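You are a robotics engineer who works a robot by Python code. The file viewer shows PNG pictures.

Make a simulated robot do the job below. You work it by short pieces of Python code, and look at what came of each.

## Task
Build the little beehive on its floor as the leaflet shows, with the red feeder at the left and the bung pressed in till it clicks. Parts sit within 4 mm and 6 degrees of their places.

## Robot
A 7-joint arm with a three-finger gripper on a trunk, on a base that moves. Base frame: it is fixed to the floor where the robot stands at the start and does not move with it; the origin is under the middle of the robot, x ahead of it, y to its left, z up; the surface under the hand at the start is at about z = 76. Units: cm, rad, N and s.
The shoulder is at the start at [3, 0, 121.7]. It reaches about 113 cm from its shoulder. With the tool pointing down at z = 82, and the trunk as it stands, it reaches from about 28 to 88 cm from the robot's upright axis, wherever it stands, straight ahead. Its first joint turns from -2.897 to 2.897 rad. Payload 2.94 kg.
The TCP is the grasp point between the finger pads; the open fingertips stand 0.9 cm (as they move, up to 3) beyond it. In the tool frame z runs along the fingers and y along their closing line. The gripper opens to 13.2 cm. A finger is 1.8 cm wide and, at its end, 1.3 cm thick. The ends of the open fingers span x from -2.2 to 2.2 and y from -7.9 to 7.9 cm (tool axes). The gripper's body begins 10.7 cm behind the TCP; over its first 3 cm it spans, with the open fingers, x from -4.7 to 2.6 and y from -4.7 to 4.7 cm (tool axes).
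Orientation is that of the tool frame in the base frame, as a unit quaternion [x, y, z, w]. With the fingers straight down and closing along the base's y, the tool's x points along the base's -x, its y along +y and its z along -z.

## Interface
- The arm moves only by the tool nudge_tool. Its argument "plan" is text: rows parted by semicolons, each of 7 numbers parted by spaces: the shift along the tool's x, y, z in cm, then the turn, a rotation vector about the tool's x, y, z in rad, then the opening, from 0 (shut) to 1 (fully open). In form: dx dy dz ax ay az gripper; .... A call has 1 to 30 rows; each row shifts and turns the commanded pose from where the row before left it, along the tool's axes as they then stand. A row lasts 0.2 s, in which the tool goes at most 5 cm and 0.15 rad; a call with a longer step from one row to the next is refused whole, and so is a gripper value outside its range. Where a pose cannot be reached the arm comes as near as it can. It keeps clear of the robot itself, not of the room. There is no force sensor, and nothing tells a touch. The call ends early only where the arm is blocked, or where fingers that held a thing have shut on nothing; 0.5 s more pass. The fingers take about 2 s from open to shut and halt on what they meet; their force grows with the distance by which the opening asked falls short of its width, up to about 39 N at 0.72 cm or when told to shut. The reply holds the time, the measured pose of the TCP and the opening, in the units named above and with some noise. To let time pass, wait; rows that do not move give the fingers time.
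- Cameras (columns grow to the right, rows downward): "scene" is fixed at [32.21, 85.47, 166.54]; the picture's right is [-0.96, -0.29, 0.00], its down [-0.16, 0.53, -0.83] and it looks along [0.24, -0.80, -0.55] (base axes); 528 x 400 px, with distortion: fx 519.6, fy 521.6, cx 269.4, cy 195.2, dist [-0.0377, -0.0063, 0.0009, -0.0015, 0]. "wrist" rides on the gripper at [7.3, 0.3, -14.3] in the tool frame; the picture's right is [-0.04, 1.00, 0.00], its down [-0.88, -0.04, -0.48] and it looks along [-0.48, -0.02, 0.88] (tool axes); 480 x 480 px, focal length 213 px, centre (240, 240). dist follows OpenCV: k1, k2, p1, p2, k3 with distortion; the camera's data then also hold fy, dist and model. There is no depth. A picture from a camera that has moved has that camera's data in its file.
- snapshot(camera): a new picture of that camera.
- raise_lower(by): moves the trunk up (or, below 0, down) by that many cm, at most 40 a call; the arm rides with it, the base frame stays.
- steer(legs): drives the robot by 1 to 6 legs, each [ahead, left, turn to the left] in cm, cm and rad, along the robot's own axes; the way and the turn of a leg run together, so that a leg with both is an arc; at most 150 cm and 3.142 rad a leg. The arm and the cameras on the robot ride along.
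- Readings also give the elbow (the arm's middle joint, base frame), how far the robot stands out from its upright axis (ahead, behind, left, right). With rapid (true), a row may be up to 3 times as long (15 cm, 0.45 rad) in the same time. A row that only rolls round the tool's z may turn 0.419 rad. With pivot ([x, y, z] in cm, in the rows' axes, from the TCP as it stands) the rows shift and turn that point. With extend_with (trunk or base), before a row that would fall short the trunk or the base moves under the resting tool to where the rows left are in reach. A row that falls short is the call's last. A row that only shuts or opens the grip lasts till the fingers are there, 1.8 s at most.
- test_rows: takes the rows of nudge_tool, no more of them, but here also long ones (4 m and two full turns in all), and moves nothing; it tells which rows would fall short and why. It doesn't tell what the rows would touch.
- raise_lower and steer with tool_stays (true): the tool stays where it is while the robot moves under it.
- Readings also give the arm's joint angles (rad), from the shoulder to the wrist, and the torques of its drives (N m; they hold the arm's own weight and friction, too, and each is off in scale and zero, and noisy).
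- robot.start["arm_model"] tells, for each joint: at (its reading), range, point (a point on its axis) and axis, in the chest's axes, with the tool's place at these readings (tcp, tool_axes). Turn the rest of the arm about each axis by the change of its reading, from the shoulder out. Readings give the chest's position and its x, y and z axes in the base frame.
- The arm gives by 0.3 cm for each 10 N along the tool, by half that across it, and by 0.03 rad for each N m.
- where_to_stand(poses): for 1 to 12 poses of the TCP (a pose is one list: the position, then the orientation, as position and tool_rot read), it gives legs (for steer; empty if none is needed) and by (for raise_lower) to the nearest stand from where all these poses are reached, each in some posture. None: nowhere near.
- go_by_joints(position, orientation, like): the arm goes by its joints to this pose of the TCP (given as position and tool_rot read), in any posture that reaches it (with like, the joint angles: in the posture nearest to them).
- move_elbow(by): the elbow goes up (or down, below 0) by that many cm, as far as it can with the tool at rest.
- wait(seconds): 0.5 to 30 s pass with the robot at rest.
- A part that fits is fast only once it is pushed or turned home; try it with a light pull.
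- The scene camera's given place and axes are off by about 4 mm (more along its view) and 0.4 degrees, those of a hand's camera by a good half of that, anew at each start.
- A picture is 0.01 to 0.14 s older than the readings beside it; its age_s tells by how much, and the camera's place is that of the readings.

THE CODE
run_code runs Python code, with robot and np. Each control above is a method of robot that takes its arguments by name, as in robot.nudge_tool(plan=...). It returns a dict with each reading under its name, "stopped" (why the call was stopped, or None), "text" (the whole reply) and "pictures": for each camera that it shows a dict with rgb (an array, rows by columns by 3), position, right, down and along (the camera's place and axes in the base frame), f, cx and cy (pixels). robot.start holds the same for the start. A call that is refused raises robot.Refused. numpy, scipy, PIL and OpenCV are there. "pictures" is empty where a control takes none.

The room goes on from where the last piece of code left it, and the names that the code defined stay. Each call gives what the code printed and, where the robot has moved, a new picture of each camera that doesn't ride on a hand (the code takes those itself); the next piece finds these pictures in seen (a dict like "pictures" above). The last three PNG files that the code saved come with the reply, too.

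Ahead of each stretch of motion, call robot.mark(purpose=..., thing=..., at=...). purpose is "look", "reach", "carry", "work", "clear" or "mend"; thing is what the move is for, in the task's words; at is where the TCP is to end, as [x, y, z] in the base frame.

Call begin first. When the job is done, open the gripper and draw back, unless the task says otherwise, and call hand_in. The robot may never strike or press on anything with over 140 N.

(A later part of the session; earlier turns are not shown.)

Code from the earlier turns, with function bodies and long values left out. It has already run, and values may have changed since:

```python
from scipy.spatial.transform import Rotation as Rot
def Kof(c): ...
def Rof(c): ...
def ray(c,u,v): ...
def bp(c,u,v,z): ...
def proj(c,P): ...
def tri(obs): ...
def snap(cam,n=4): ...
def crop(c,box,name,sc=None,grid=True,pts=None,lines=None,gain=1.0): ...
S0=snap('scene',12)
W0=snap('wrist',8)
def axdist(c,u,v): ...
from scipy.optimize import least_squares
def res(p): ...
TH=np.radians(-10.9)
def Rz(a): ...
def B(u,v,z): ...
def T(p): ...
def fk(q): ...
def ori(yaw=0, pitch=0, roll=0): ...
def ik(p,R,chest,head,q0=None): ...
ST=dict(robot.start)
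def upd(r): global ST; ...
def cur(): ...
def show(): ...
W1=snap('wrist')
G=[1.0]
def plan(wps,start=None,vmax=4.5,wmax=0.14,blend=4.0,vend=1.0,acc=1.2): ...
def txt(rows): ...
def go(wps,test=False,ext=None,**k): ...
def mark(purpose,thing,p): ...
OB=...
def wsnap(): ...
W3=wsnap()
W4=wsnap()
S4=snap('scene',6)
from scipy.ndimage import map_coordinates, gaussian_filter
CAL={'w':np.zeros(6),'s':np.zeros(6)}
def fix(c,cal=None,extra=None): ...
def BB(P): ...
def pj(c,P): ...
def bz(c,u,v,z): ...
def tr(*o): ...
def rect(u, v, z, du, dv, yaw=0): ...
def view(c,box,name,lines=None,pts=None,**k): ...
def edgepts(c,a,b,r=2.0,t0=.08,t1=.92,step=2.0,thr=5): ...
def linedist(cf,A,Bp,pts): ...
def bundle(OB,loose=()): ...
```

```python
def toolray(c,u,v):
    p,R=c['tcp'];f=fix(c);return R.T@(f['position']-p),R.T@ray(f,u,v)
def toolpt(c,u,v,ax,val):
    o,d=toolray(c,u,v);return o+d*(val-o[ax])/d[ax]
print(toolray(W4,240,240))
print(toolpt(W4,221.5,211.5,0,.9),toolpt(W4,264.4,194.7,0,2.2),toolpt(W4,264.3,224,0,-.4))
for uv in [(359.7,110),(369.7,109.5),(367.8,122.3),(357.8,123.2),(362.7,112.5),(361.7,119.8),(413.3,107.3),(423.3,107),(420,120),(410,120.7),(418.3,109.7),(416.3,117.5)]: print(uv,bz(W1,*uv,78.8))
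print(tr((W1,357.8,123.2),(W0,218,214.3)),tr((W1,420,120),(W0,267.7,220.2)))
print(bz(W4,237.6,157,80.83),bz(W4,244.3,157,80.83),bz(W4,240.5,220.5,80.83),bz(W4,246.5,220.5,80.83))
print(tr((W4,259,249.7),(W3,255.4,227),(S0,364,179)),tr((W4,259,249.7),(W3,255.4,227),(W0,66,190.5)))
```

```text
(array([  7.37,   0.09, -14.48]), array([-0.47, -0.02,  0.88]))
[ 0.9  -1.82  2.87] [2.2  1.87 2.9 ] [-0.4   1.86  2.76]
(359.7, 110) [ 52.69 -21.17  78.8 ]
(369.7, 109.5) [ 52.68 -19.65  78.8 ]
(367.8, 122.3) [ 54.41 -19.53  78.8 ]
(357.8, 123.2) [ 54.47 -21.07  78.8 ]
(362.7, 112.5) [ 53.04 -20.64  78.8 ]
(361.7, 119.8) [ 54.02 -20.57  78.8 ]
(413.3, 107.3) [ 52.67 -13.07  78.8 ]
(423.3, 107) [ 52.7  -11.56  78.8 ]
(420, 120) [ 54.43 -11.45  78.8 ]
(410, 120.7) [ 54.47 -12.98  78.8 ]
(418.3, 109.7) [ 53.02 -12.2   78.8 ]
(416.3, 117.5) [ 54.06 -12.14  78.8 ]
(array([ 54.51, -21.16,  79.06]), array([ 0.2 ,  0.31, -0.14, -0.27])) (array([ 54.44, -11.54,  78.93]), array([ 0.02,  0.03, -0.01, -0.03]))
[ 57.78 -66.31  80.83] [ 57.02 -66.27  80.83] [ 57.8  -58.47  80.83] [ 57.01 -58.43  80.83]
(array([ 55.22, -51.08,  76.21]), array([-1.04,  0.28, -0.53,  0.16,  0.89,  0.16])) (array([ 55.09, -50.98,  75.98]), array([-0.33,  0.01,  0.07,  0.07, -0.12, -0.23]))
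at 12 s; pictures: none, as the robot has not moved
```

```python
def grip(g):
    r=upd(robot.nudge_tool(plan='0 0 0 0 0 0 %.4f'%g));G[0]=g;show();return r
go([dict(p=(57.38,-62.4,82.05),R=ori(90),g=0.2)])
grip(0)
W5=wsnap()
view(W5,(170,130,320,320),'a.png',gain=1.5,lines=[rect(57.38,-62.4,80.83,.8,8)])
```

```text
t 13.2 UVz [ 57.53 -62.65  81.87] yaw 90.5 lean [0.16 0.02] gap 2.68 
 q [0.951, 0.393, 0.784, 1.283, 0.005, 0.677, -2.529] tq [2.43, -30.87, -23.82, -9.99, -0.41, -0.19, -0.06]
t 14.3 UVz [ 57.48 -62.54  81.86] yaw 90.5 lean [0.07 0.09] gap 0.8 
 q [0.953, 0.394, 0.782, 1.281, 0.005, 0.679, -2.529] tq [2.16, -30.98, -24.28, -10.44, -0.4, -0.15, -0.04]
a.png scale 5 origin 169.5 129.5
at 14 s; pictures: scene, a.png
```

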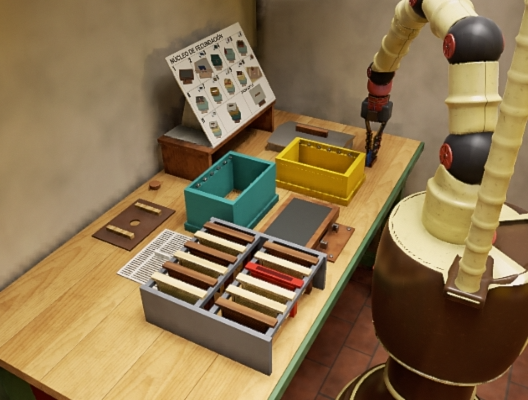

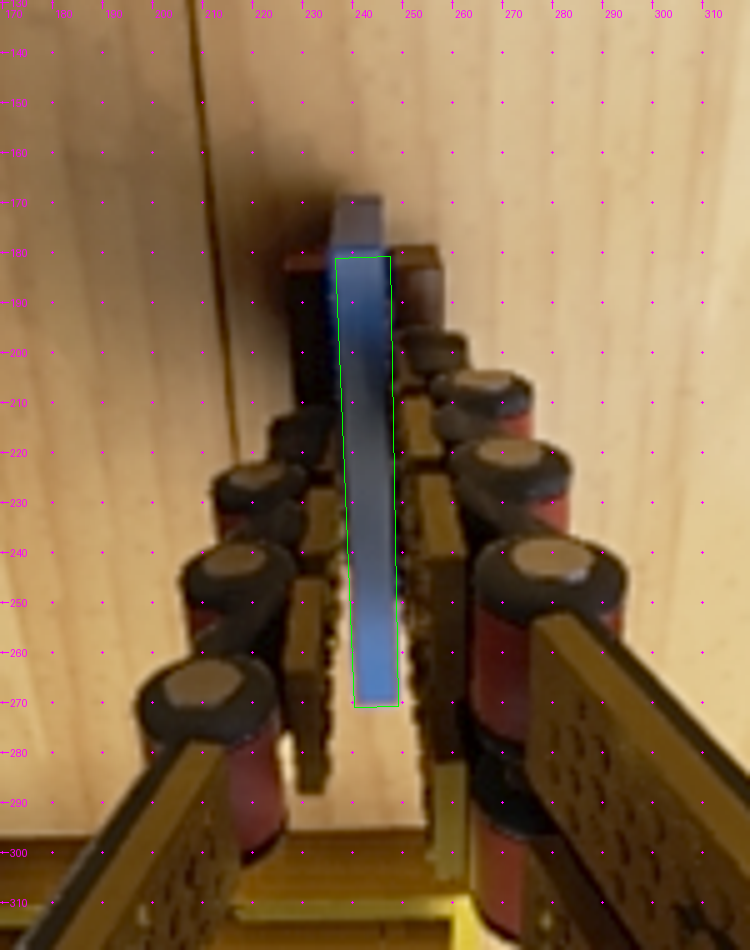

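```python
mark('carry','blue entrance slide',(53.58,-16.45,82.3))
go([dict(p=(57.45,-62.5,85),R=ori(90.3),v=1.5,b=1),dict(p=(56.5,-61,95),R=ori(90.3),b=5),dict(p=(53.58,-18,95),R=ori(90),b=9),dict(p=(53.58,-16.45,85.5),R=ori(90))])
W6=wsnap()
CH=[rect(53.58,-16.36,78.9,1.15,8.45),rect(53.58,-16.36,78.9,1.8,9.6)]
view(W6,(190,140,300,290),'a.png',gain=1.5);view(W6,(0,0,480,480),'b.png',lines=CH+[rect(63.25,-16.31,79.4,15.6,24.1)])
```

```text
t 19.1 UVz [ 53.75 -16.42  85.6 ] yaw 90.0 lean [-0.07 -0.09] gap 0.8 
 q [0.096, -0.281, 0.979, 2.032, -0.002, 0.41, -1.66] tq [1.78, -12.32, -18.26, -6.97, -0.42, -0.16, -0.02]
a.png scale 7 origin 189.5 139.5
b.png scale 2 origin -0.5 -0.5
at 19 s; pictures: scene, a.png, b.png
```

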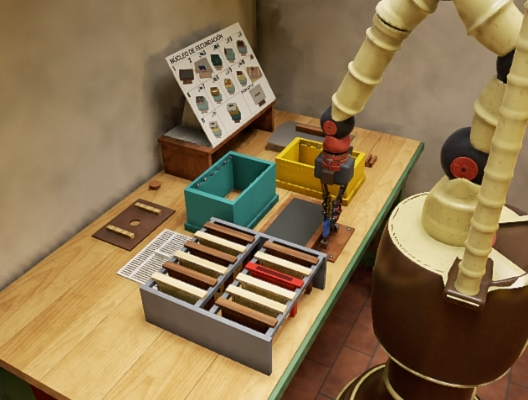

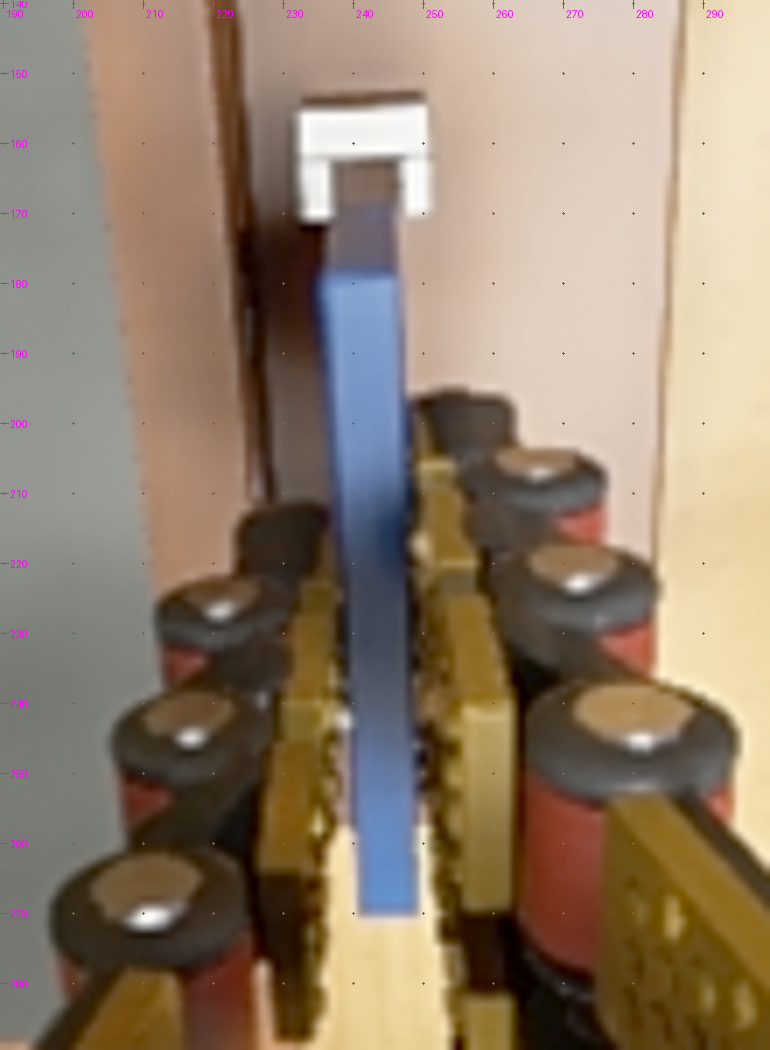

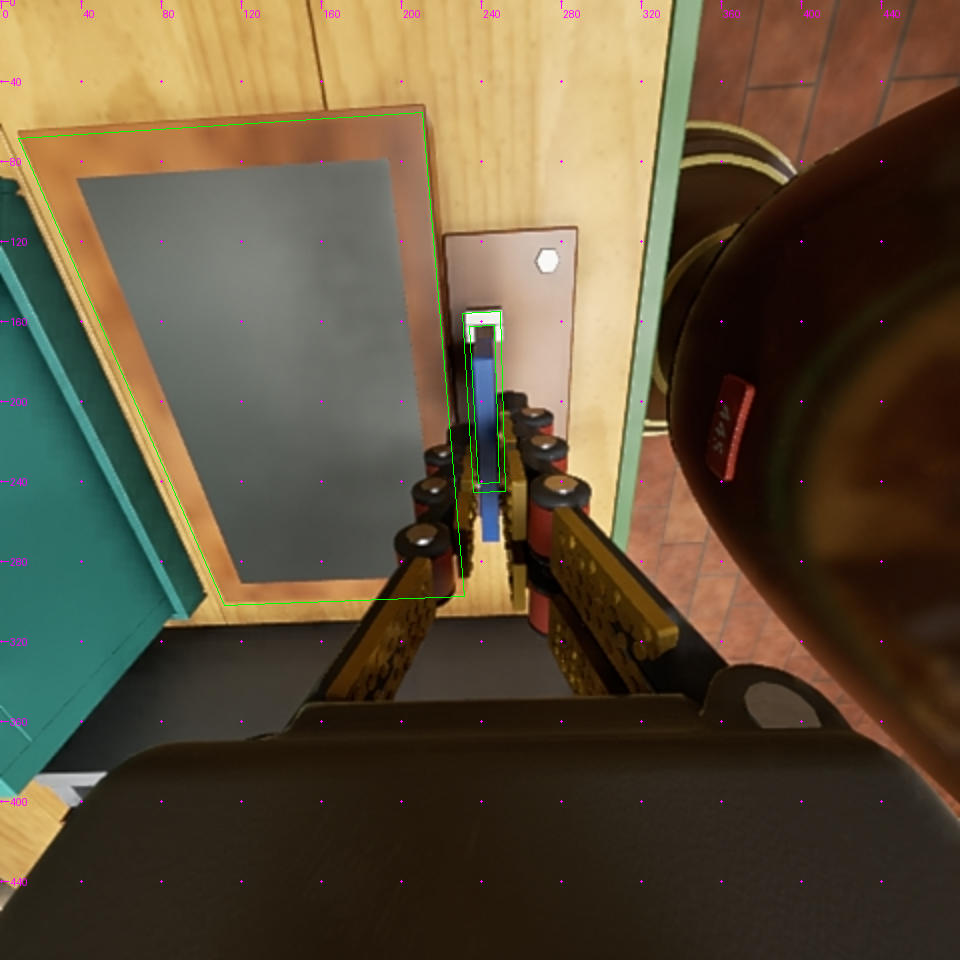

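```python
view(W6,(0,40,300,140),'a.png',sc=5);view(W6,(0,260,240,410),'b.png',sc=5,gain=1.3)
```

```text
a.png scale 5 origin -0.5 39.5
b.png scale 5 origin -0.5 259.5
at 19 s; pictures: a.png, b.png
```

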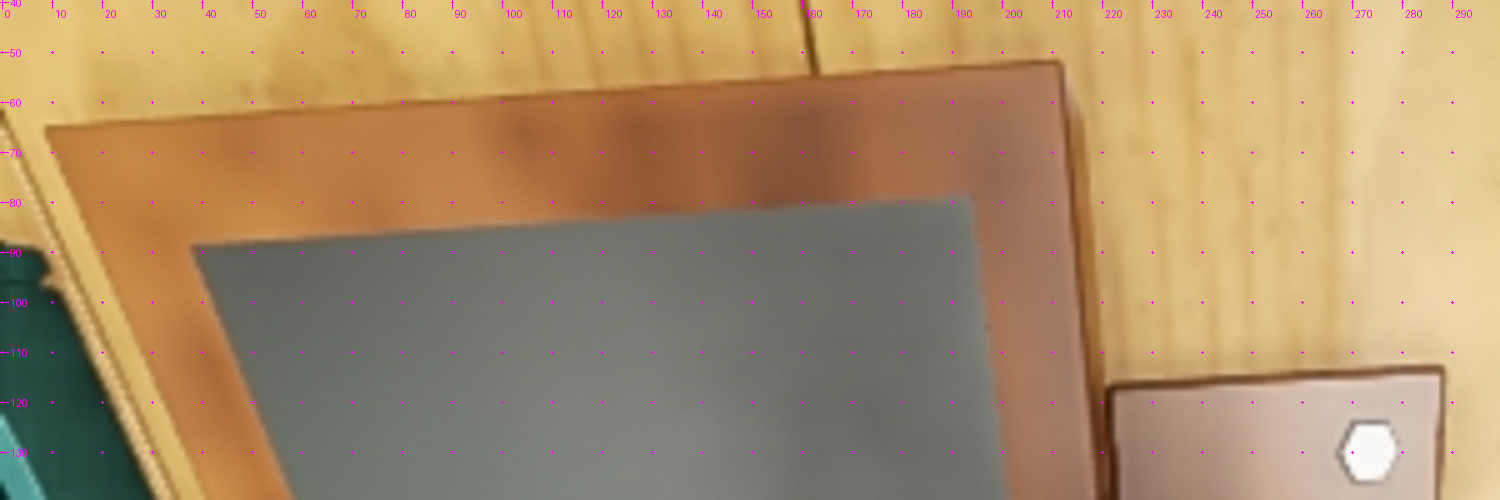

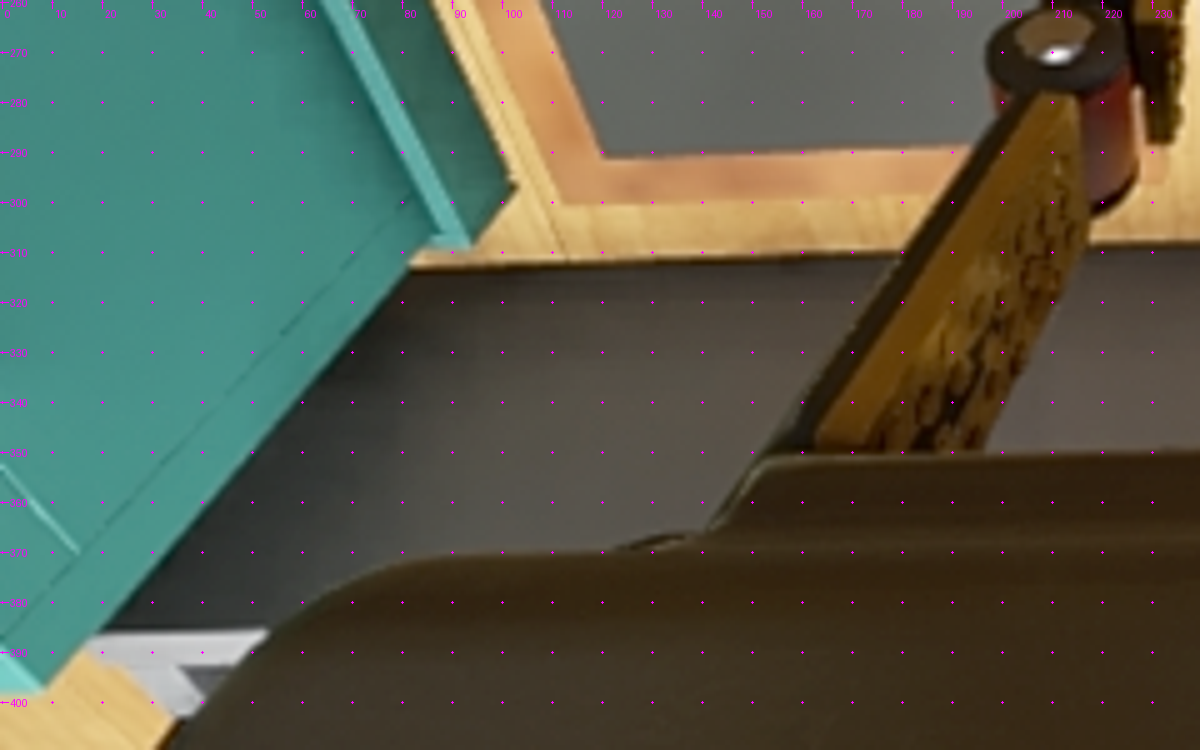

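```python
for k,uv in {'screwR':(273.3,130),'fl nearR':(211.3,52.2),'fl farR':(8.3,65.5),'mesh nearR':(193.8,78.7),'mesh farR':(37.5,88.8),'mesh farL':(120.2,291.3),'fl farL':(111.3,300.6),'plate nearR':(288,114.2)}.items(): OB[k].append((W6,*uv))
OB['chR far']=[(W1,357.8,123.2),(W0,218,214.3),(W6,231.7,155.2)];OB['chR near']=[(W1,359.7,110),(W6,250.6,154.2)]
bundle(OB,loose=[W0])
for uv in [(236.8,162.3),(246.4,162),(237.4,171),(247.2,170.5)]: print('slot',bz(W6,*uv,78.95))
print('slide bottom',bz(W6,237.3,168.5,80.1),bz(W6,245.7,168.3,80.1),'top',bz(W6,235,179,84.6),bz(W6,246.5,178.5,84.6),bz(W6,240.7,270.3,84.6),bz(W6,249.2,270.3,84.6))
```

```text
w [ 0.26 -0.22 -0.09 -0.18  0.03 -0.09] [0.1  0.09 0.09 0.06 0.16 0.29]
s [-0.25 -0.14  0.21  0.27  0.06  0.4 ] [0.14 0.12 0.16 0.34 0.35 0.47]
[[-0.1  -0.01  0.09 -0.06 -0.06 -0.19]
 [ 0.01 -0.04  0.05  0.    0.   -0.  ]
 [ 0.02  0.01 -0.01 -0.01 -0.    0.  ]
 [-0.02  0.02 -0.06 -0.01  0.01 -0.  ]
 [ 0.    0.01  0.01  0.02 -0.01  0.  ]]
screwR [ 50.39 -23.11  77.17] [-0.1 -0.2  0.2 -0.2 -0.1 -0.  -0.1  0.1 -0.  -0. ]
screwL [50.36 -9.9  77.26] [ 0.1  0.1 -0.   0.1  0.   0. ]
fl nearR [ 55.47 -28.55  79.47] [ 0.2 -0.1  0.   0.  -0.1  0.3  0.1  0. ]
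fl farR [ 71.02 -28.46  79.55] [-0.1  0.  -0.2  0.1  0.1  0.1  0.1 -0. ]
fl nearL [55.32 -4.46 79.48] [ 0.1  0.2 -0.1 -0.1]
fl farL [70.82 -4.52 79.81] [-0.3  0.1 -0.9  0.1  0.4  1.1]
mesh nearR [ 57.   -26.99  79.65] [ 0.8 -0.   0.2 -0.1 -0.1 -0.  -0.2  0. ]
mesh farR [ 69.5  -26.92  79.56] [ 0.2 -0.2 -0.1  0.  -0.1  0.2  0.1  0.1]
mesh nearL [56.96 -6.02 79.6 ] [-0. -0.  0.  0.]
mesh farL [69.43 -5.93 79.53] [-0.1 -0.3  0.1  0.1 -0.   0. ]
Y nearL [ 55.81 -34.78  86.39] [-0.3  0.4 -0.6  0.1  0.4 -0.1  0.  -0.2]
Y farL [ 79.91 -34.73  86.43] [-0.3 -0.4 -0.1  0.3  0.3  0.1  0.6 -0.6]
Y nearR [ 55.86 -50.47  86.31] [ 0.6 -0.1  0.2 -0.1 -0.3 -0.2 -0.4  0.3 -0.1 -0.1]
Y farR [ 79.93 -50.46  86.3 ] [ 0.1  0.3 -0.1 -0.8 -0.5  0.2 -0.   0.1]
blue topR [ 57.42 -66.45  81.05] [ 0.1  0.1 -0.   0.1  0.  -0.1  0.   0.1]
blue topL [ 57.37 -58.5   81.08] [-0.4  0.2 -0.  -0.   0.   0.7  0.1 -0.3  0.4  0.1]
blue botL [ 57.31 -58.45  77.1 ] [-0.9 -0.3 -0.1 -0.1  0.1 -0.2]
Yi farR [ 78.4  -49.6   86.31] [-0.   0.   0.1  0.2 -0.1 -0.1]
Yi nearR [ 57.43 -49.65  86.34] [ 0.  -0.  -0.4  0.3  0.1 -0.1 -0.1 -0.2]
Yi nearL [ 57.35 -35.59  86.31] [ 0.   0.3  0.5 -0.1]
plate nearR [ 49.02 -24.4   76.92] [ 0.7  0.1  0.1 -0.1  0.1  0.1  0.   0.2 -0.1 -0.4]
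plate nearL [48.95 -8.58 76.86] [-0.1 -0.1  0.  -0.  -0.2 -0. ]
chR far [ 54.45 -21.27  79.12] [ 0.4  0.   0.1 -0.7 -0.3 -0.2]
chR near [ 52.66 -21.21  78.64] [ 0.  0.  0. -0.]
slot [ 53.97 -20.6   78.95]
slot [ 53.07 -20.59  78.95]
slot [ 53.96 -19.81  78.95]
slot [ 53.02 -19.81  78.95]
slide bottom [ 53.93 -20.23  80.1 ] [ 53.17 -20.21  80.1 ] top [ 54.05 -20.28  84.6 ] [ 53.22 -20.27  84.6 ] [ 53.99 -12.25  84.6 ] [ 53.23 -12.21  84.6 ]
at 19 s; pictures: none, as the robot has not moved
```

```python
def rel(du=0,dv=0,dz=0,dyaw=0,pitch=0,roll=0,g=None,v=1.0,**k):
    p,R=cur();R2=Rz(TH)@Rot.from_rotvec(np.radians([roll,-pitch,dyaw])).as_matrix()@Rz(TH).T@R
    return go([dict(p=T(p)+[du,dv,dz],R=R2,g=G[0] if g is None else g,v=v)],**k)
rel(-0.04,-0.24,-0.8)
W7=wsnap()
view(W7,(215,145,270,200),'a.png',gain=1.3,sc=14)
```

```text
t 19.9 UVz [ 53.55 -16.56  84.62] yaw 90.0 lean [-0.07 -0.09] gap 0.8 
 q [0.103, -0.267, 0.997, 2.025, -0.002, 0.387, -1.665] tq [2.05, -12.46, -18.66, -6.86, -0.44, -0.18, -0.01]
a.png scale 14 origin 214.5 144.5
at 20 s; pictures: scene, a.png
```

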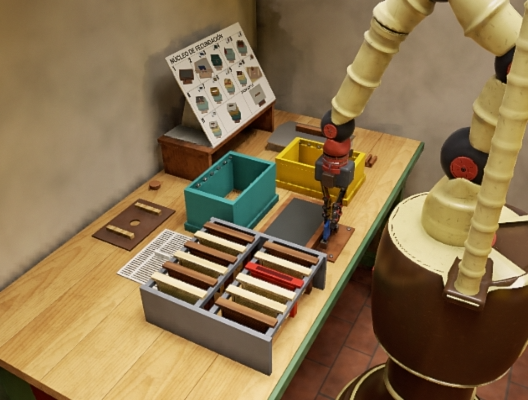

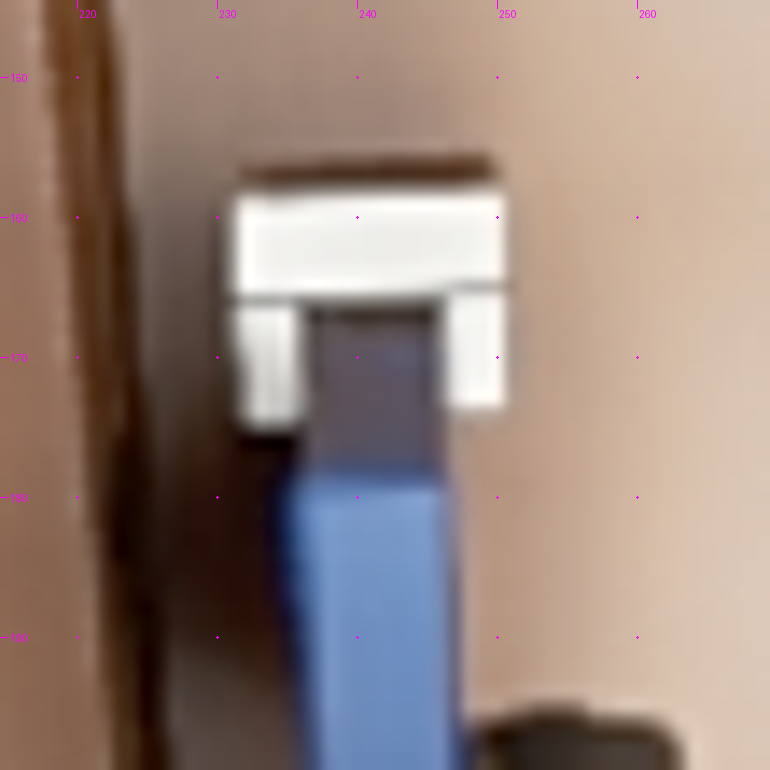

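```python
rel(0,-0.03,-2.3,v=0.6)
W8=wsnap()
view(W8,(190,140,300,290),'a.png',gain=1.5)
```

```text
t 21.0 UVz [ 53.68 -16.66  82.37] yaw 90.0 lean [-0.25  0.06] gap 0.8 
 q [0.108, -0.222, 1.033, 1.995, 0.003, 0.335, -1.677] tq [3.47, -13.62, -18.27, -6.25, -0.5, -0.19, -0.05]
a.png scale 7 origin 189.5 139.5
at 21 s; pictures: scene, a.png
```

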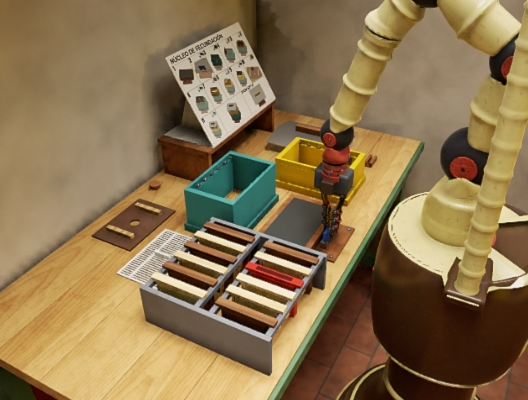

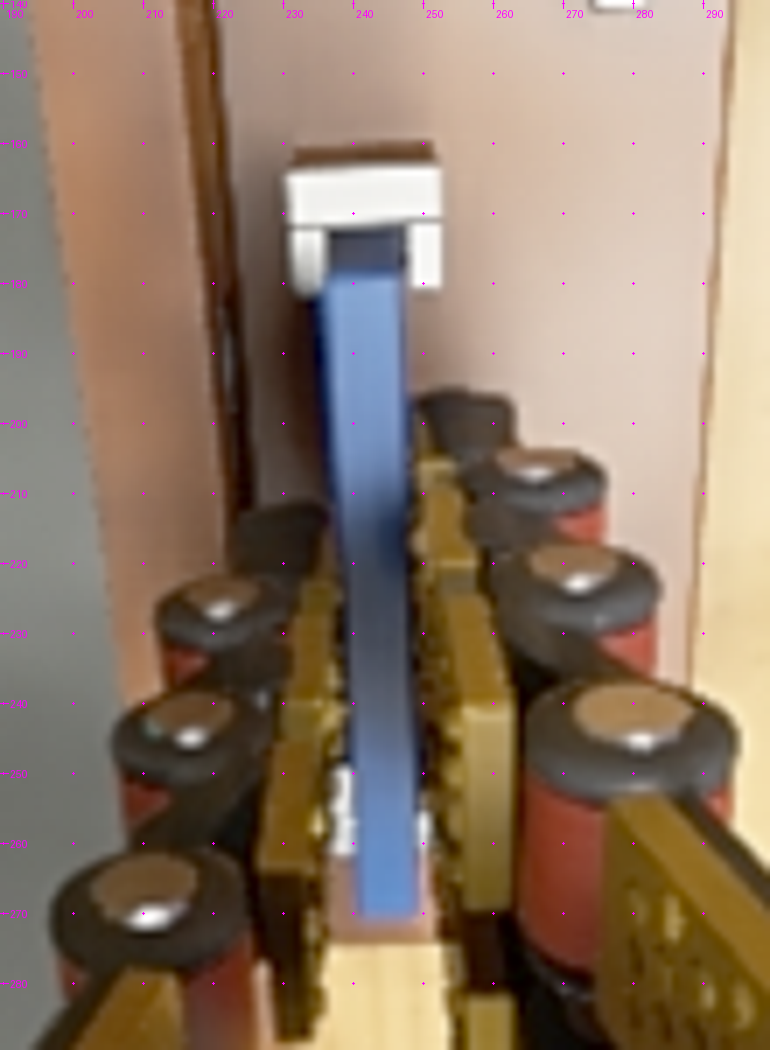

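```python
print(tr((S0,275,163),(W0,173,333.5),(W1,325.5,275)))
TB=[rect(83.2,-17.5,89.4,15.6,24)]
view(S0,(175,140,290,240),'a.png',lines=TB);view(W1,(285,220,480,350),'b.png',lines=TB)
```

```text
(array([ 75.65, -26.79,  89.62]), array([-0.22, -0.12, -0.34, -0.49,  0.47,  0.04]))
a.png scale 9 origin 174.5 139.5
b.png scale 5 origin 284.5 219.5
at 21 s; pictures: a.png, b.png
```

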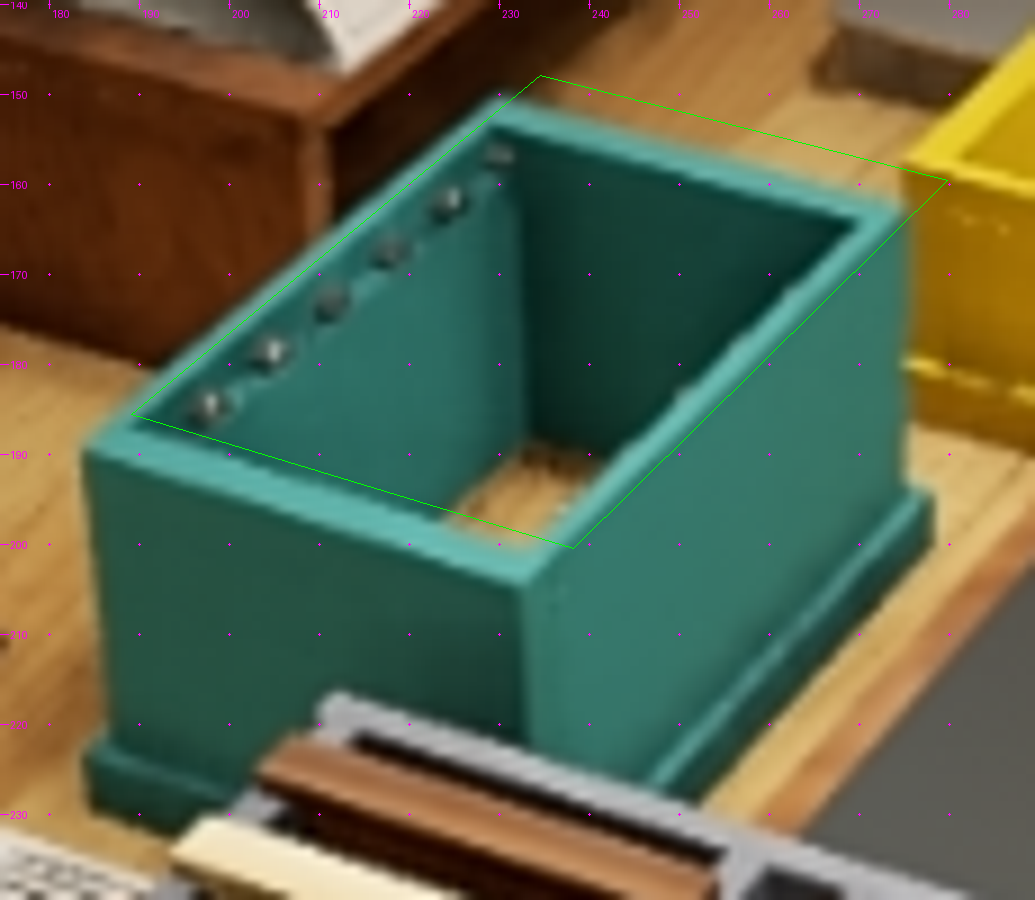

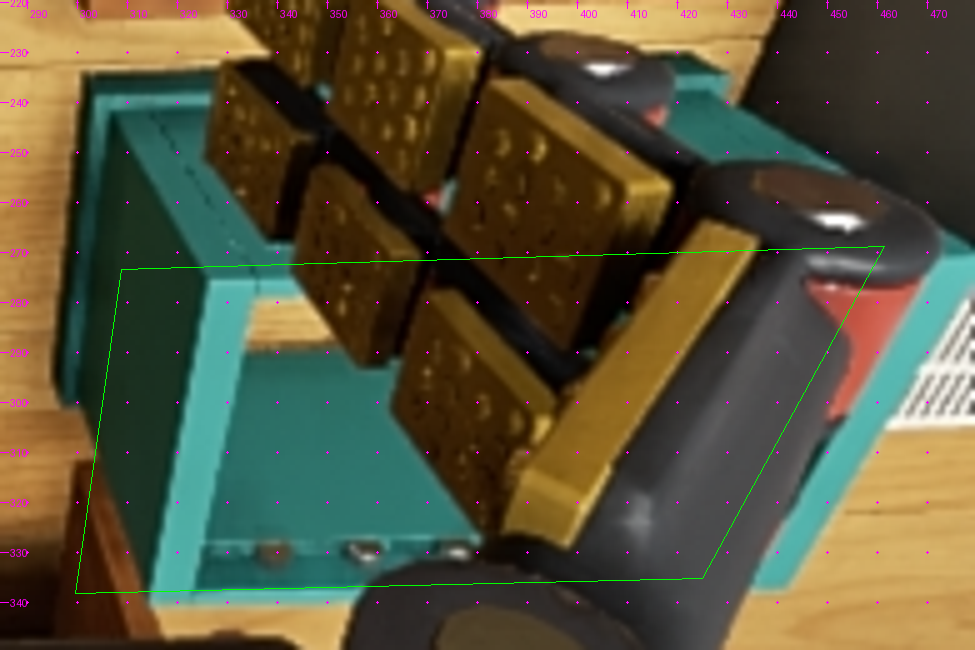

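```python
mark('clear','blue entrance slide',(53.6,-16.6,86))
grip(0.12)
W9=wsnap()
mark('reach','green brood box',(76.5,-14.8,86.1))
go([dict(p=(53.65,-16.65,85),g=0.12,v=1.5,b=1),dict(p=(57,-16.3,97),R=ori(90),g=0.3,b=10),dict(p=(76.5,-14.8,95.5),R=ori(90),g=0.3)])
W10=wsnap();S10=snap('scene',6)
TB=[rect(83.45,-14.8,89.6,15.6,24),rect(83.45,-14.8,89.6,14,21),rect(63.22,-16.48,79.5,15.6,24),rect(53.52,-16.48,81.4,.8,8)]
view(W10,(0,0,480,360),'a.png',lines=TB,sc=3);view(S10,(295,200,365,270),'b.png',lines=TB[3:],sc=10)
```

```text
t 21.7 UVz [ 53.78 -16.68  82.43] yaw 89.8 lean [-0.15 -0.18] gap 1.59 
 q [0.108, -0.222, 1.033, 1.995, -0.002, 0.333, -1.667] tq [1.73, -13.26, -18.23, -6.09, -0.43, -0.1, -0.06]
t 24.5 UVz [ 76.35 -14.88  95.37] yaw 89.8 lean [-0.15 -0.18] gap 4.0 
 q [0.03, 0.096, 0.7, 1.527, -0.003, 0.819, -1.588] tq [2.46, -24.58, -23.13, -11.24, -0.34, -0.13, -0.1]
a.png scale 3 origin -0.5 -0.5
b.png scale 10 origin 294.5 199.5
at 24 s; pictures: scene, a.png, b.png
```

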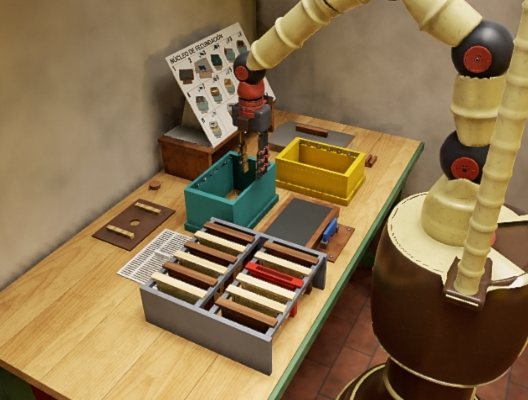

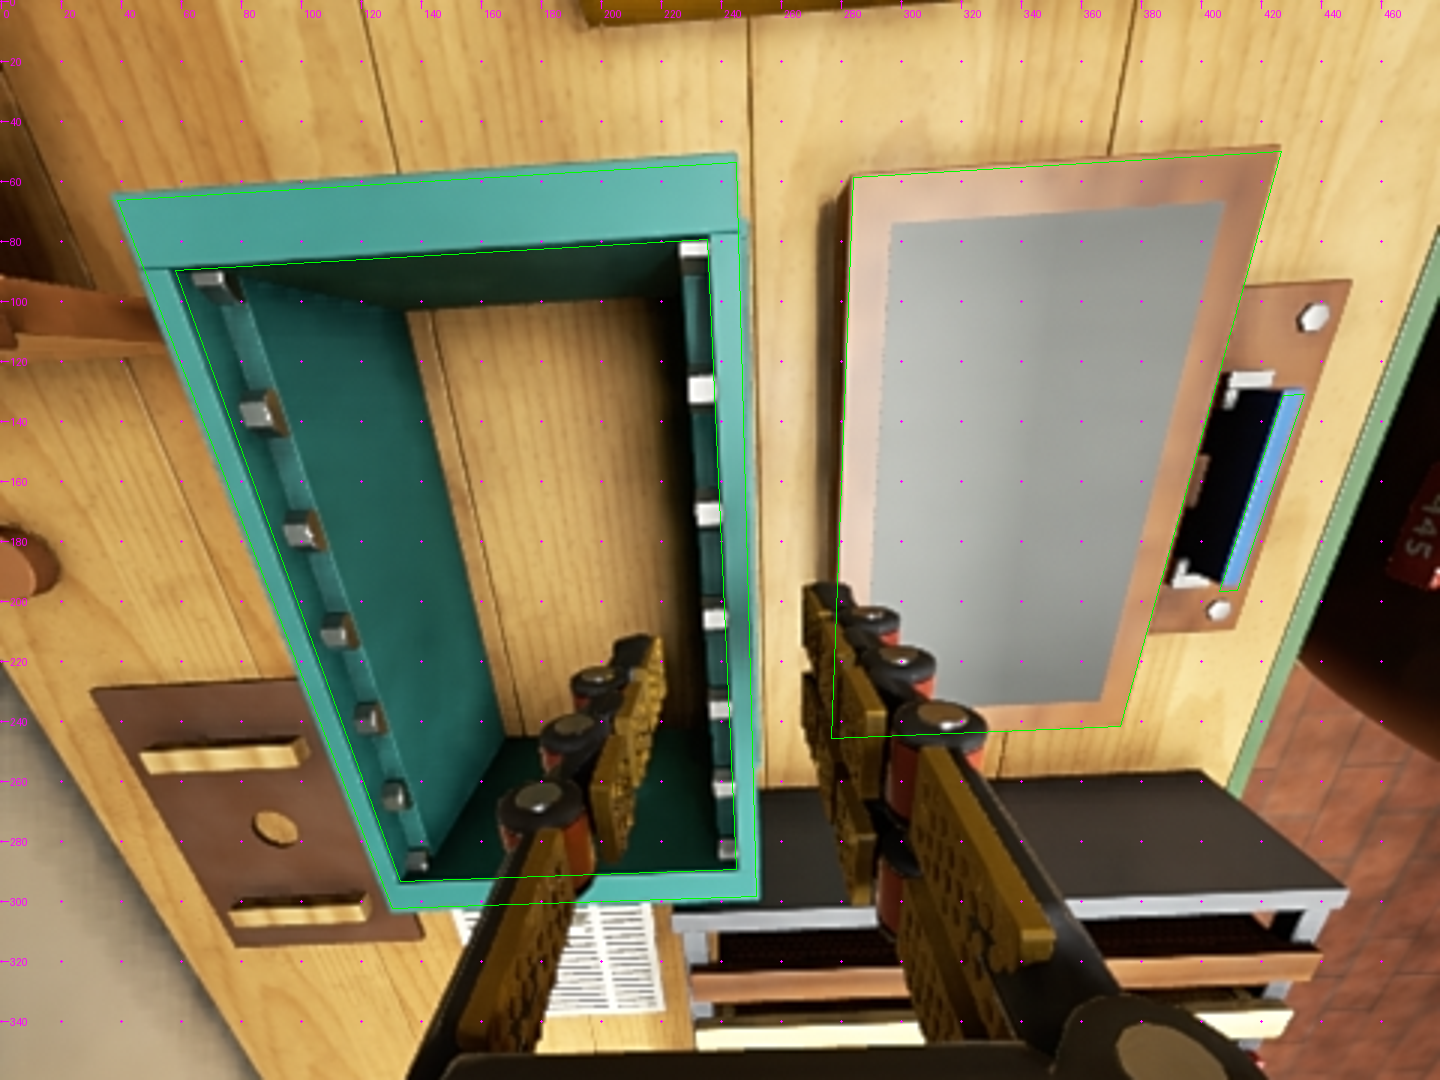

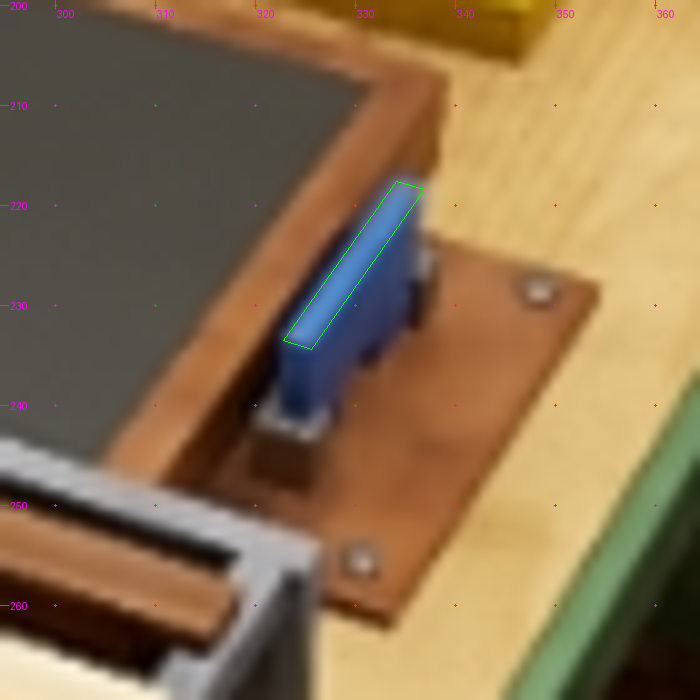

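```python
def fit(model,x0,spec,sig=None,rs=(3.5,2,1.2),verbose=True):
    """model(x)->list of polylines (UVz). spec: (cam, polyline index, edges[, t0, t1])"""
    x0=np.array(x0,float);x=x0.copy();sig=np.ones(len(x))*3 if sig is None else np.array(sig,float)
    cf={id(s[0]):fix(s[0]) for s in spec}
    for r_ in rs:
        M=model(x);data=[]
        for s in spec:
            c,i=s[0],s[1];tt=s[3:5] if len(s)>3 else (.08,.92)
            for e in s[2]:
                q=proj(cf[id(c)],BB(M[i][e:e+2]));p=edgepts(c,q[0],q[1],r_,*tt)
                if len(p): data.append((c,i,e,p))
        def f(x):
            M=model(x);return np.r_[np.concatenate([linedist(cf[id(c)],M[i][e],M[i][e+1],p) for c,i,e,p in data])]
        def g(x):
            e=f(x);return np.r_[np.sign(e)*np.sqrt(np.log1p((e/.5)**2))*.6,(x-x0)/sig]
        r=least_squares(g,x,diff_step=None,x_scale=np.minimum(sig,1));x=r.x
    if verbose:
        M=model(x);sd=np.sqrt(np.diag(np.linalg.inv(r.jac.T@r.jac)))
        print('fit',x,'sd',sd);print('  res',[(i,e,len(p),round(float(np.median(linedist(cf[id(c)],M[i][e],M[i][e+1],p))),1)) for c,i,e,p in data] if verbose>1 else np.median(abs(f(x))))
    return x
A4=(0,1,2,3)
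mrim=lambda x:[rect(x[0],x[1],x[2],x[4],x[5],x[3]),rect(x[0],x[1],x[2],x[6],x[7],x[3])]
xT=fit(mrim,[83.45,-14.8,89.6,0,15.6,24,14.2,21],[(W10,0,A4),(W10,1,A4),(W1,0,(3,)),(W1,1,(3,)),(W1,0,(2,),.7,.95),(W1,0,(1,),.3,.9),(W0,0,(0,)),(S0,0,A4)],verbose=2)
xF=fit(mrim,[63.22,-16.48,79.5,0,15.6,24,12.5,21],[(W10,0,A4),(W10,1,A4),(W6,0,A4),(W6,1,A4),(W1,0,A4),(W1,1,A4)],verbose=2)
xY=fit(mrim,[67.9,-42.6,86.3,90,15.6,24,14.2,21],[(W3,0,A4),(W3,1,A4),(W4,0,A4),(W4,1,A4),(W1,0,A4),(W1,1,A4)],verbose=2)
fit(mrim,xF,[(W10,0,A4),(W10,1,A4)],sig=[3,3,3,3,.001,.001,.001,.001]);fit(mrim,xF,[(W6,0,A4),(W6,1,A4)],sig=[3,3,3,3,.001,.001,.001,.001])
for uv in [(231,83),(233,129),(235.3,170),(237.5,205),(239.2,235.5),(240.7,262),(242,283),(69,93),(85,137),(99,177),(110.5,211),(121.5,239.5),(130.5,265.5),(138,287)]: print(bz(W10,*uv,89.1))
```

```text
fit [ 83.38 -14.83  89.85   0.2   15.66  24.17  14.04  21.02] sd [0.01 0.02 0.02 0.07 0.03 0.04 0.03 0.04]
  res [(0, 0, 18, 0.1), (0, 1, 20, 0.1), (0, 2, 25, 0.0), (0, 3, 25, 0.0), (1, 0, 25, 0.1), (1, 1, 18, 0.6), (1, 2, 25, -0.0), (1, 3, 25, -0.2), (0, 3, 25, 0.5), (1, 3, 24, 0.7), (0, 2, 15, -0.2), (0, 1, 23, -0.3), (0, 0, 25, -0.3), (0, 0, 9, -0.4), (0, 1, 21, -0.3), (0, 2, 25, 0.2), (0, 3, 19, 0.2)]
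fit [ 63.21 -16.48  79.54   0.26  15.61  24.16  12.5   21.04] sd [0.01 0.01 0.02 0.06 0.02 0.03 0.02 0.03]
  res [(0, 0, 25, -0.0), (0, 1, 16, 0.3), (0, 2, 24, -0.2), (0, 3, 17, -0.0), (1, 0, 25, 0.0), (1, 1, 17, 0.7), (1, 2, 24, -0.1), (1, 3, 24, -0.8), (0, 0, 18, -0.1), (0, 1, 18, 0.2), (0, 2, 25, 0.3), (0, 3, 25, -0.1), (1, 0, 22, -0.1), (1, 1, 20, 0.0), (1, 2, 25, 0.0), (1, 3, 25, 0.1), (0, 0, 25, -0.1), (0, 1, 23, -0.1), (0, 2, 21, -0.3), (0, 3, 25, 0.3), (1, 0, 25, 0.3), (1, 1, 25, -0.4), (1, 2, 20, -0.1), (1, 3, 25, 0.6)]
fit [ 67.93 -42.58  86.34  90.07  15.74  24.19  14.1   20.95] sd [0.01 0.01 0.02 0.09 0.03 0.03 0.03 0.03]
  res [(0, 0, 19, 0.1), (0, 1, 20, 0.1), (0, 2, 20, -0.4), (0, 3, 25, 0.1), (1, 0, 20, 0.1), (1, 1, 25, 0.0), (1, 2, 18, -0.0), (1, 3, 25, 0.1), (0, 0, 22, -0.1), (0, 1, 19, -0.3), (0, 3, 25, -0.1), (1, 0, 21, -0.0), (1, 1, 20, 0.0), (1, 2, 12, 0.4), (1, 3, 25, 0.1), (0, 0, 25, -0.1), (0, 1, 25, 0.2), (0, 2, 25, 0.2), (0, 3, 21, -0.1), (1, 0, 25, 0.1), (1, 1, 25, -0.1), (1, 2, 24, -0.1), (1, 3, 25, -0.0)]
fit [ 63.2  -16.56  79.52   0.5   15.61  24.16  12.5   21.04] sd [0.02 0.01 0.04 0.11 0.   0.   0.   0.  ]
  res 0.19499723446881045
fit [ 63.21 -16.49  79.52   0.22  15.61  24.16  12.5   21.04] sd [0.01 0.01 0.02 0.08 0.   0.   0.   0.  ]
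  res 0.10987343400891222
[ 76.82 -25.15  89.1 ]
[ 76.86 -21.9   89.1 ]
[ 76.86 -18.46  89.1 ]
[ 76.83 -15.    89.1 ]
[ 76.82 -11.51  89.1 ]
[76.82 -8.02 89.1 ]
[76.8  -4.89 89.1 ]
[ 90.   -25.13  89.1 ]
[ 89.95 -21.9   89.1 ]
[ 89.95 -18.43  89.1 ]
[ 89.99 -14.98  89.1 ]
[ 89.88 -11.63  89.1 ]
[89.89 -8.14 89.1 ]
[89.89 -4.86 89.1 ]
at 24 s; pictures: none, as the robot has not moved
```

```python
offs=[];rots=[]
for c in (W3,W4,W5,W6,W7,W8,W9,W10):
    p,R=c['tcp'];Rc=Rof(c);rots.append(Rc@R);offs.append(Rc@(p-c['position']))
MR=Rot.from_matrix(rots).mean();print(np.array(offs),np.degrees((MR.inv()*Rot.from_matrix(rots)).as_rotvec()))
MR=MR.as_matrix();MO=np.mean(offs,0);print(-MR.T@MO)
def campose(c): Rc=Rof(c);return c['position']+Rc.T@MO,Rc.T@MR
for c in (W3,W4,W5,W6,W7,W8,W9,W10):
    p,R=campose(c);print(T(p),T(c['tcp'][0]),np.degrees(Rot.from_matrix(R@ori(90).T).as_rotvec()))
```

```text
[[ 0.03 -0.61 16.09]
 [ 0.07 -0.43 16.2 ]
 [-0.   -0.41 16.25]
 [-0.09 -0.52 16.07]
 [ 0.11 -0.59 16.13]
 [ 0.09 -0.4  16.11]
 [-0.08 -0.57 16.11]
 [ 0.03 -0.53 16.16]] [[-0.07  0.05 -0.06]
 [-0.08  0.02 -0.01]
 [ 0.04 -0.05  0.1 ]
 [ 0.1  -0.03 -0.13]
 [ 0.03 -0.04  0.02]
 [-0.06 -0.05  0.07]
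 [-0.05  0.11 -0.  ]
 [ 0.08 -0.    0.02]]
[  7.23   0.31 -14.44]
[ 57.46 -62.14 101.1 ] [ 57.45 -62.25 101.1 ] [-0.05 -0.15 -0.04]
[ 57.45 -62.19  92.22] [ 57.41 -62.08  92.2 ] [-0.09 -0.15  0.01]
[ 57.45 -62.67  81.91] [ 57.48 -62.54  81.86] [ 0.03 -0.04  0.61]
[ 53.64 -16.38  85.55] [ 53.75 -16.42  85.6 ] [-0.09  0.2  -0.1 ]
[ 53.64 -16.49  84.65] [ 53.55 -16.56  84.62] [-0.1   0.13  0.05]
[ 53.75 -16.74  82.29] [ 53.68 -16.66  82.37] [0.04 0.19 0.09]
[ 53.69 -16.61  82.43] [ 53.78 -16.68  82.43] [-0.05  0.1  -0.23]
[ 76.36 -14.87  95.4 ] [ 76.35 -14.88  95.37] [-0.13  0.26 -0.2 ]
at 24 s; pictures: none, as the robot has not moved
```

```python
def meas(): return np.array(ST['position'],float),Rot.from_quat(ST['tool_rot']).as_matrix()
EST=list(meas())
def cur(): return EST[0].copy(),EST[1].copy()
def blend(k=.25):
    p,R=meas();EST[0]=EST[0]+k*(p-EST[0]);EST[1]=Rot.from_rotvec(k*Rot.from_matrix(R@EST[1].T).as_rotvec()).as_matrix()@EST[1]
def desc(p,R):
    Rt=Rz(TH).T@R;return '%s yaw %.1f lean %s'%(T(p),np.degrees(np.arctan2(-Rt[0,1],Rt[1,1])),np.degrees(np.arcsin(Rt[:2,2])))
def show(): print('t',ST['time'],'meas',desc(*meas()),'| cmd',desc(*cur()),'gap',ST['finger_gap'],'\n q',ST['joint angles'],'tq',ST['joint torques'])
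def send(rows,k=.25,**kw):
    r=upd(robot.nudge_tool(plan=txt(rows),**kw));G[0]=rows[-1][6]
    for w in rows: EST[0]=EST[0]+EST[1]@np.round(w[:3],4);EST[1]=EST[1]@Rot.from_rotvec(np.round(w[3:6],4)).as_matrix()
    if r['stopped']: print(r['text']);blend(1);show();raise RuntimeError('stopped')
    blend(k);return r
def go(wps,test=False,k=.25,**kw):
    rows=plan(wps,**kw)
    if test: print(len(rows),robot.test_rows(plan=txt(rows[:30]))['text']);return
    for i in range(0,len(rows),30): r=send(rows[i:i+30],k)
    show();return r
def grip(g,k=0): r=send([[0,0,0,0,0,0,g]],k);show();return r
def wsnap():
    c=snap('wrist',4);c['cx']=c['cy']=239.5;p1,R1=campose(c);p2,R2=meas()
    p=(p1+p2)/2;R=Rot.from_matrix([R1,R2]).mean().as_matrix();Rc=MR@R.T
    c['position']=p-Rc.T@MO;c['right'],c['down'],c['along']=Rc;c['tcp']=(p,R);c['gap']=ST['finger_gap'];return c
go([dict(p=(76.36,-14.9,86.3),R=ori(90.3),g=0.26)])
grip(0)
W11=wsnap()
view(W11,(0,0,480,380),'a.png',lines=mrim(xT)+mrim(xF),sc=3)
```

```text
t 26.0 meas [ 76.48 -14.74  86.38] yaw 90.2 lean [0.16 0.02] | cmd [ 76.39 -14.86  86.32] yaw 90.3 lean [0.04 0.  ] gap 3.38 
 q [0.03, 0.202, 0.777, 1.506, 0.002, 0.648, -1.6] tq [2.08, -26.23, -23.07, -9.89, -0.42, -0.16, -0.04]
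t 27.1 meas [ 76.44 -14.79  86.22] yaw 90.2 lean [0.16 0.02] | cmd [ 76.39 -14.86  86.32] yaw 90.3 lean [0.04 0.  ] gap 1.6 
 q [0.03, 0.204, 0.777, 1.504, 0.0, 0.648, -1.597] tq [2.38, -26.19, -22.79, -9.71, -0.38, -0.03, -0.16]
a.png scale 3 origin -0.5 -0.5
at 27 s; pictures: scene, a.png
```

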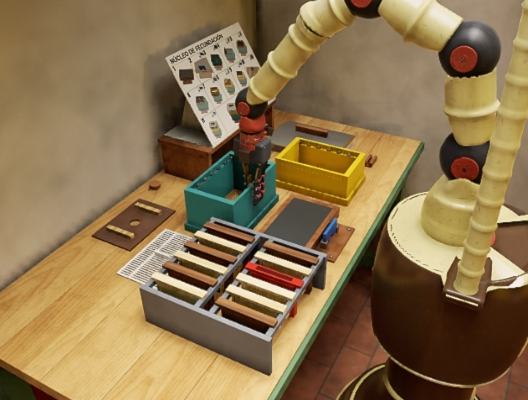

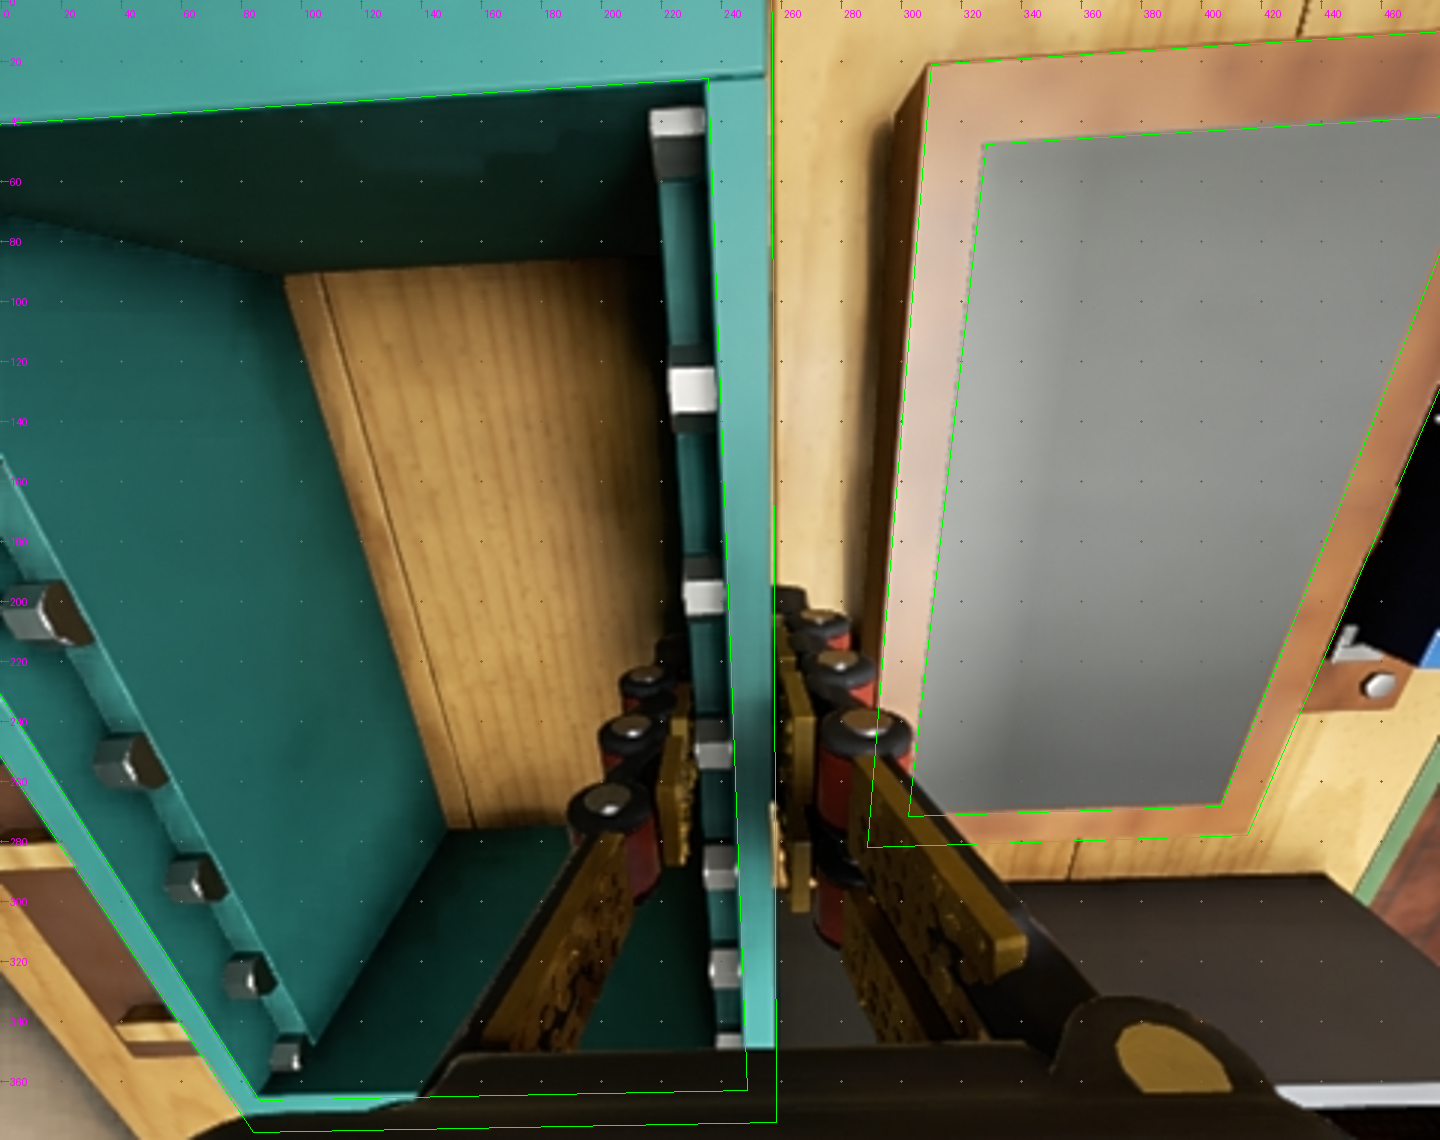

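```python
def place3(P,x):
    # x: u,v,z,yaw,pitch(far side down +),roll(left side up +)
    return P@Rot.from_euler('ZYX',x[3:6],degrees=True).as_matrix().T+x[:3]
def mbox(x): return [place3(rect(0,0,0,15.62,24.15),x),place3(rect(0,0,0,14.02,21),x),place3(rect(0,0,-x[6],12.42,21),x),place3(rect(0,0,-x[7],12.42,21),x)]
SPB=lambda c:[(c,0,(0,),.1,.75),(c,0,(2,),.05,.6),(c,1,(0,),.05,.75),(c,1,(2,),.05,.65),(c,1,(3,),.4,.95),(c,1,(1,),.7,.98),(c,2,(2,)),(c,2,(3,),.05,.8),(c,2,(1,),.6,.95),(c,3,(2,),.05,.75)]
xb0=fit(mbox,[*xT[:4],0,0,12.0,1.3],SPB(W11),sig=[1,1,1,2,2,2,1,.5],verbose=2)
mark('carry','green brood box',(56.2,-16.5,88))
go([dict(p=(76.3,-15.1,92.8),b=3,v=2),dict(p=(58,-16.5,92.8),v=3),dict(p=(56.22,-16.5,91.5))],k=0,acc=.8)
W12=wsnap();S12=snap('scene',6)
xb=xb0.copy();xb[:3]+=T(W12['tcp'][0]-W11['tcp'][0])
view(W12,(0,0,480,380),'a.png',lines=mbox(xb)+mrim(xF),sc=3)
```

```text
fit [ 83.42 -14.87  89.77   0.07  -0.29   0.06  12.43   1.59] sd [0.01 0.01 0.02 0.07 0.15 0.07 0.04 0.02]
  res [(0, 0, 25, -0.4), (0, 2, 12, -0.4), (1, 0, 24, -0.0), (1, 2, 15, -0.1), (1, 3, 25, -0.0), (1, 1, 22, 0.4), (2, 2, 25, 0.0), (2, 3, 25, 0.1), (2, 1, 15, -0.1), (3, 2, 14, -0.0)]
t 30.0 meas [ 56.54 -16.34  91.22] yaw 90.8 lean [-0.07 -0.09] | cmd [ 56.22 -16.5   91.5 ] yaw 90.3 lean [0.04 0.  ] gap 1.6 
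 q [0.089, -0.29, 0.838, 2.032, 0.002, 0.56, -1.67] tq [1.8, -14.57, -21.48, -11.09, -0.32, -0.47, 0.03]
a.png scale 3 origin -0.5 -0.5
at 30 s; pictures: scene, a.png
```

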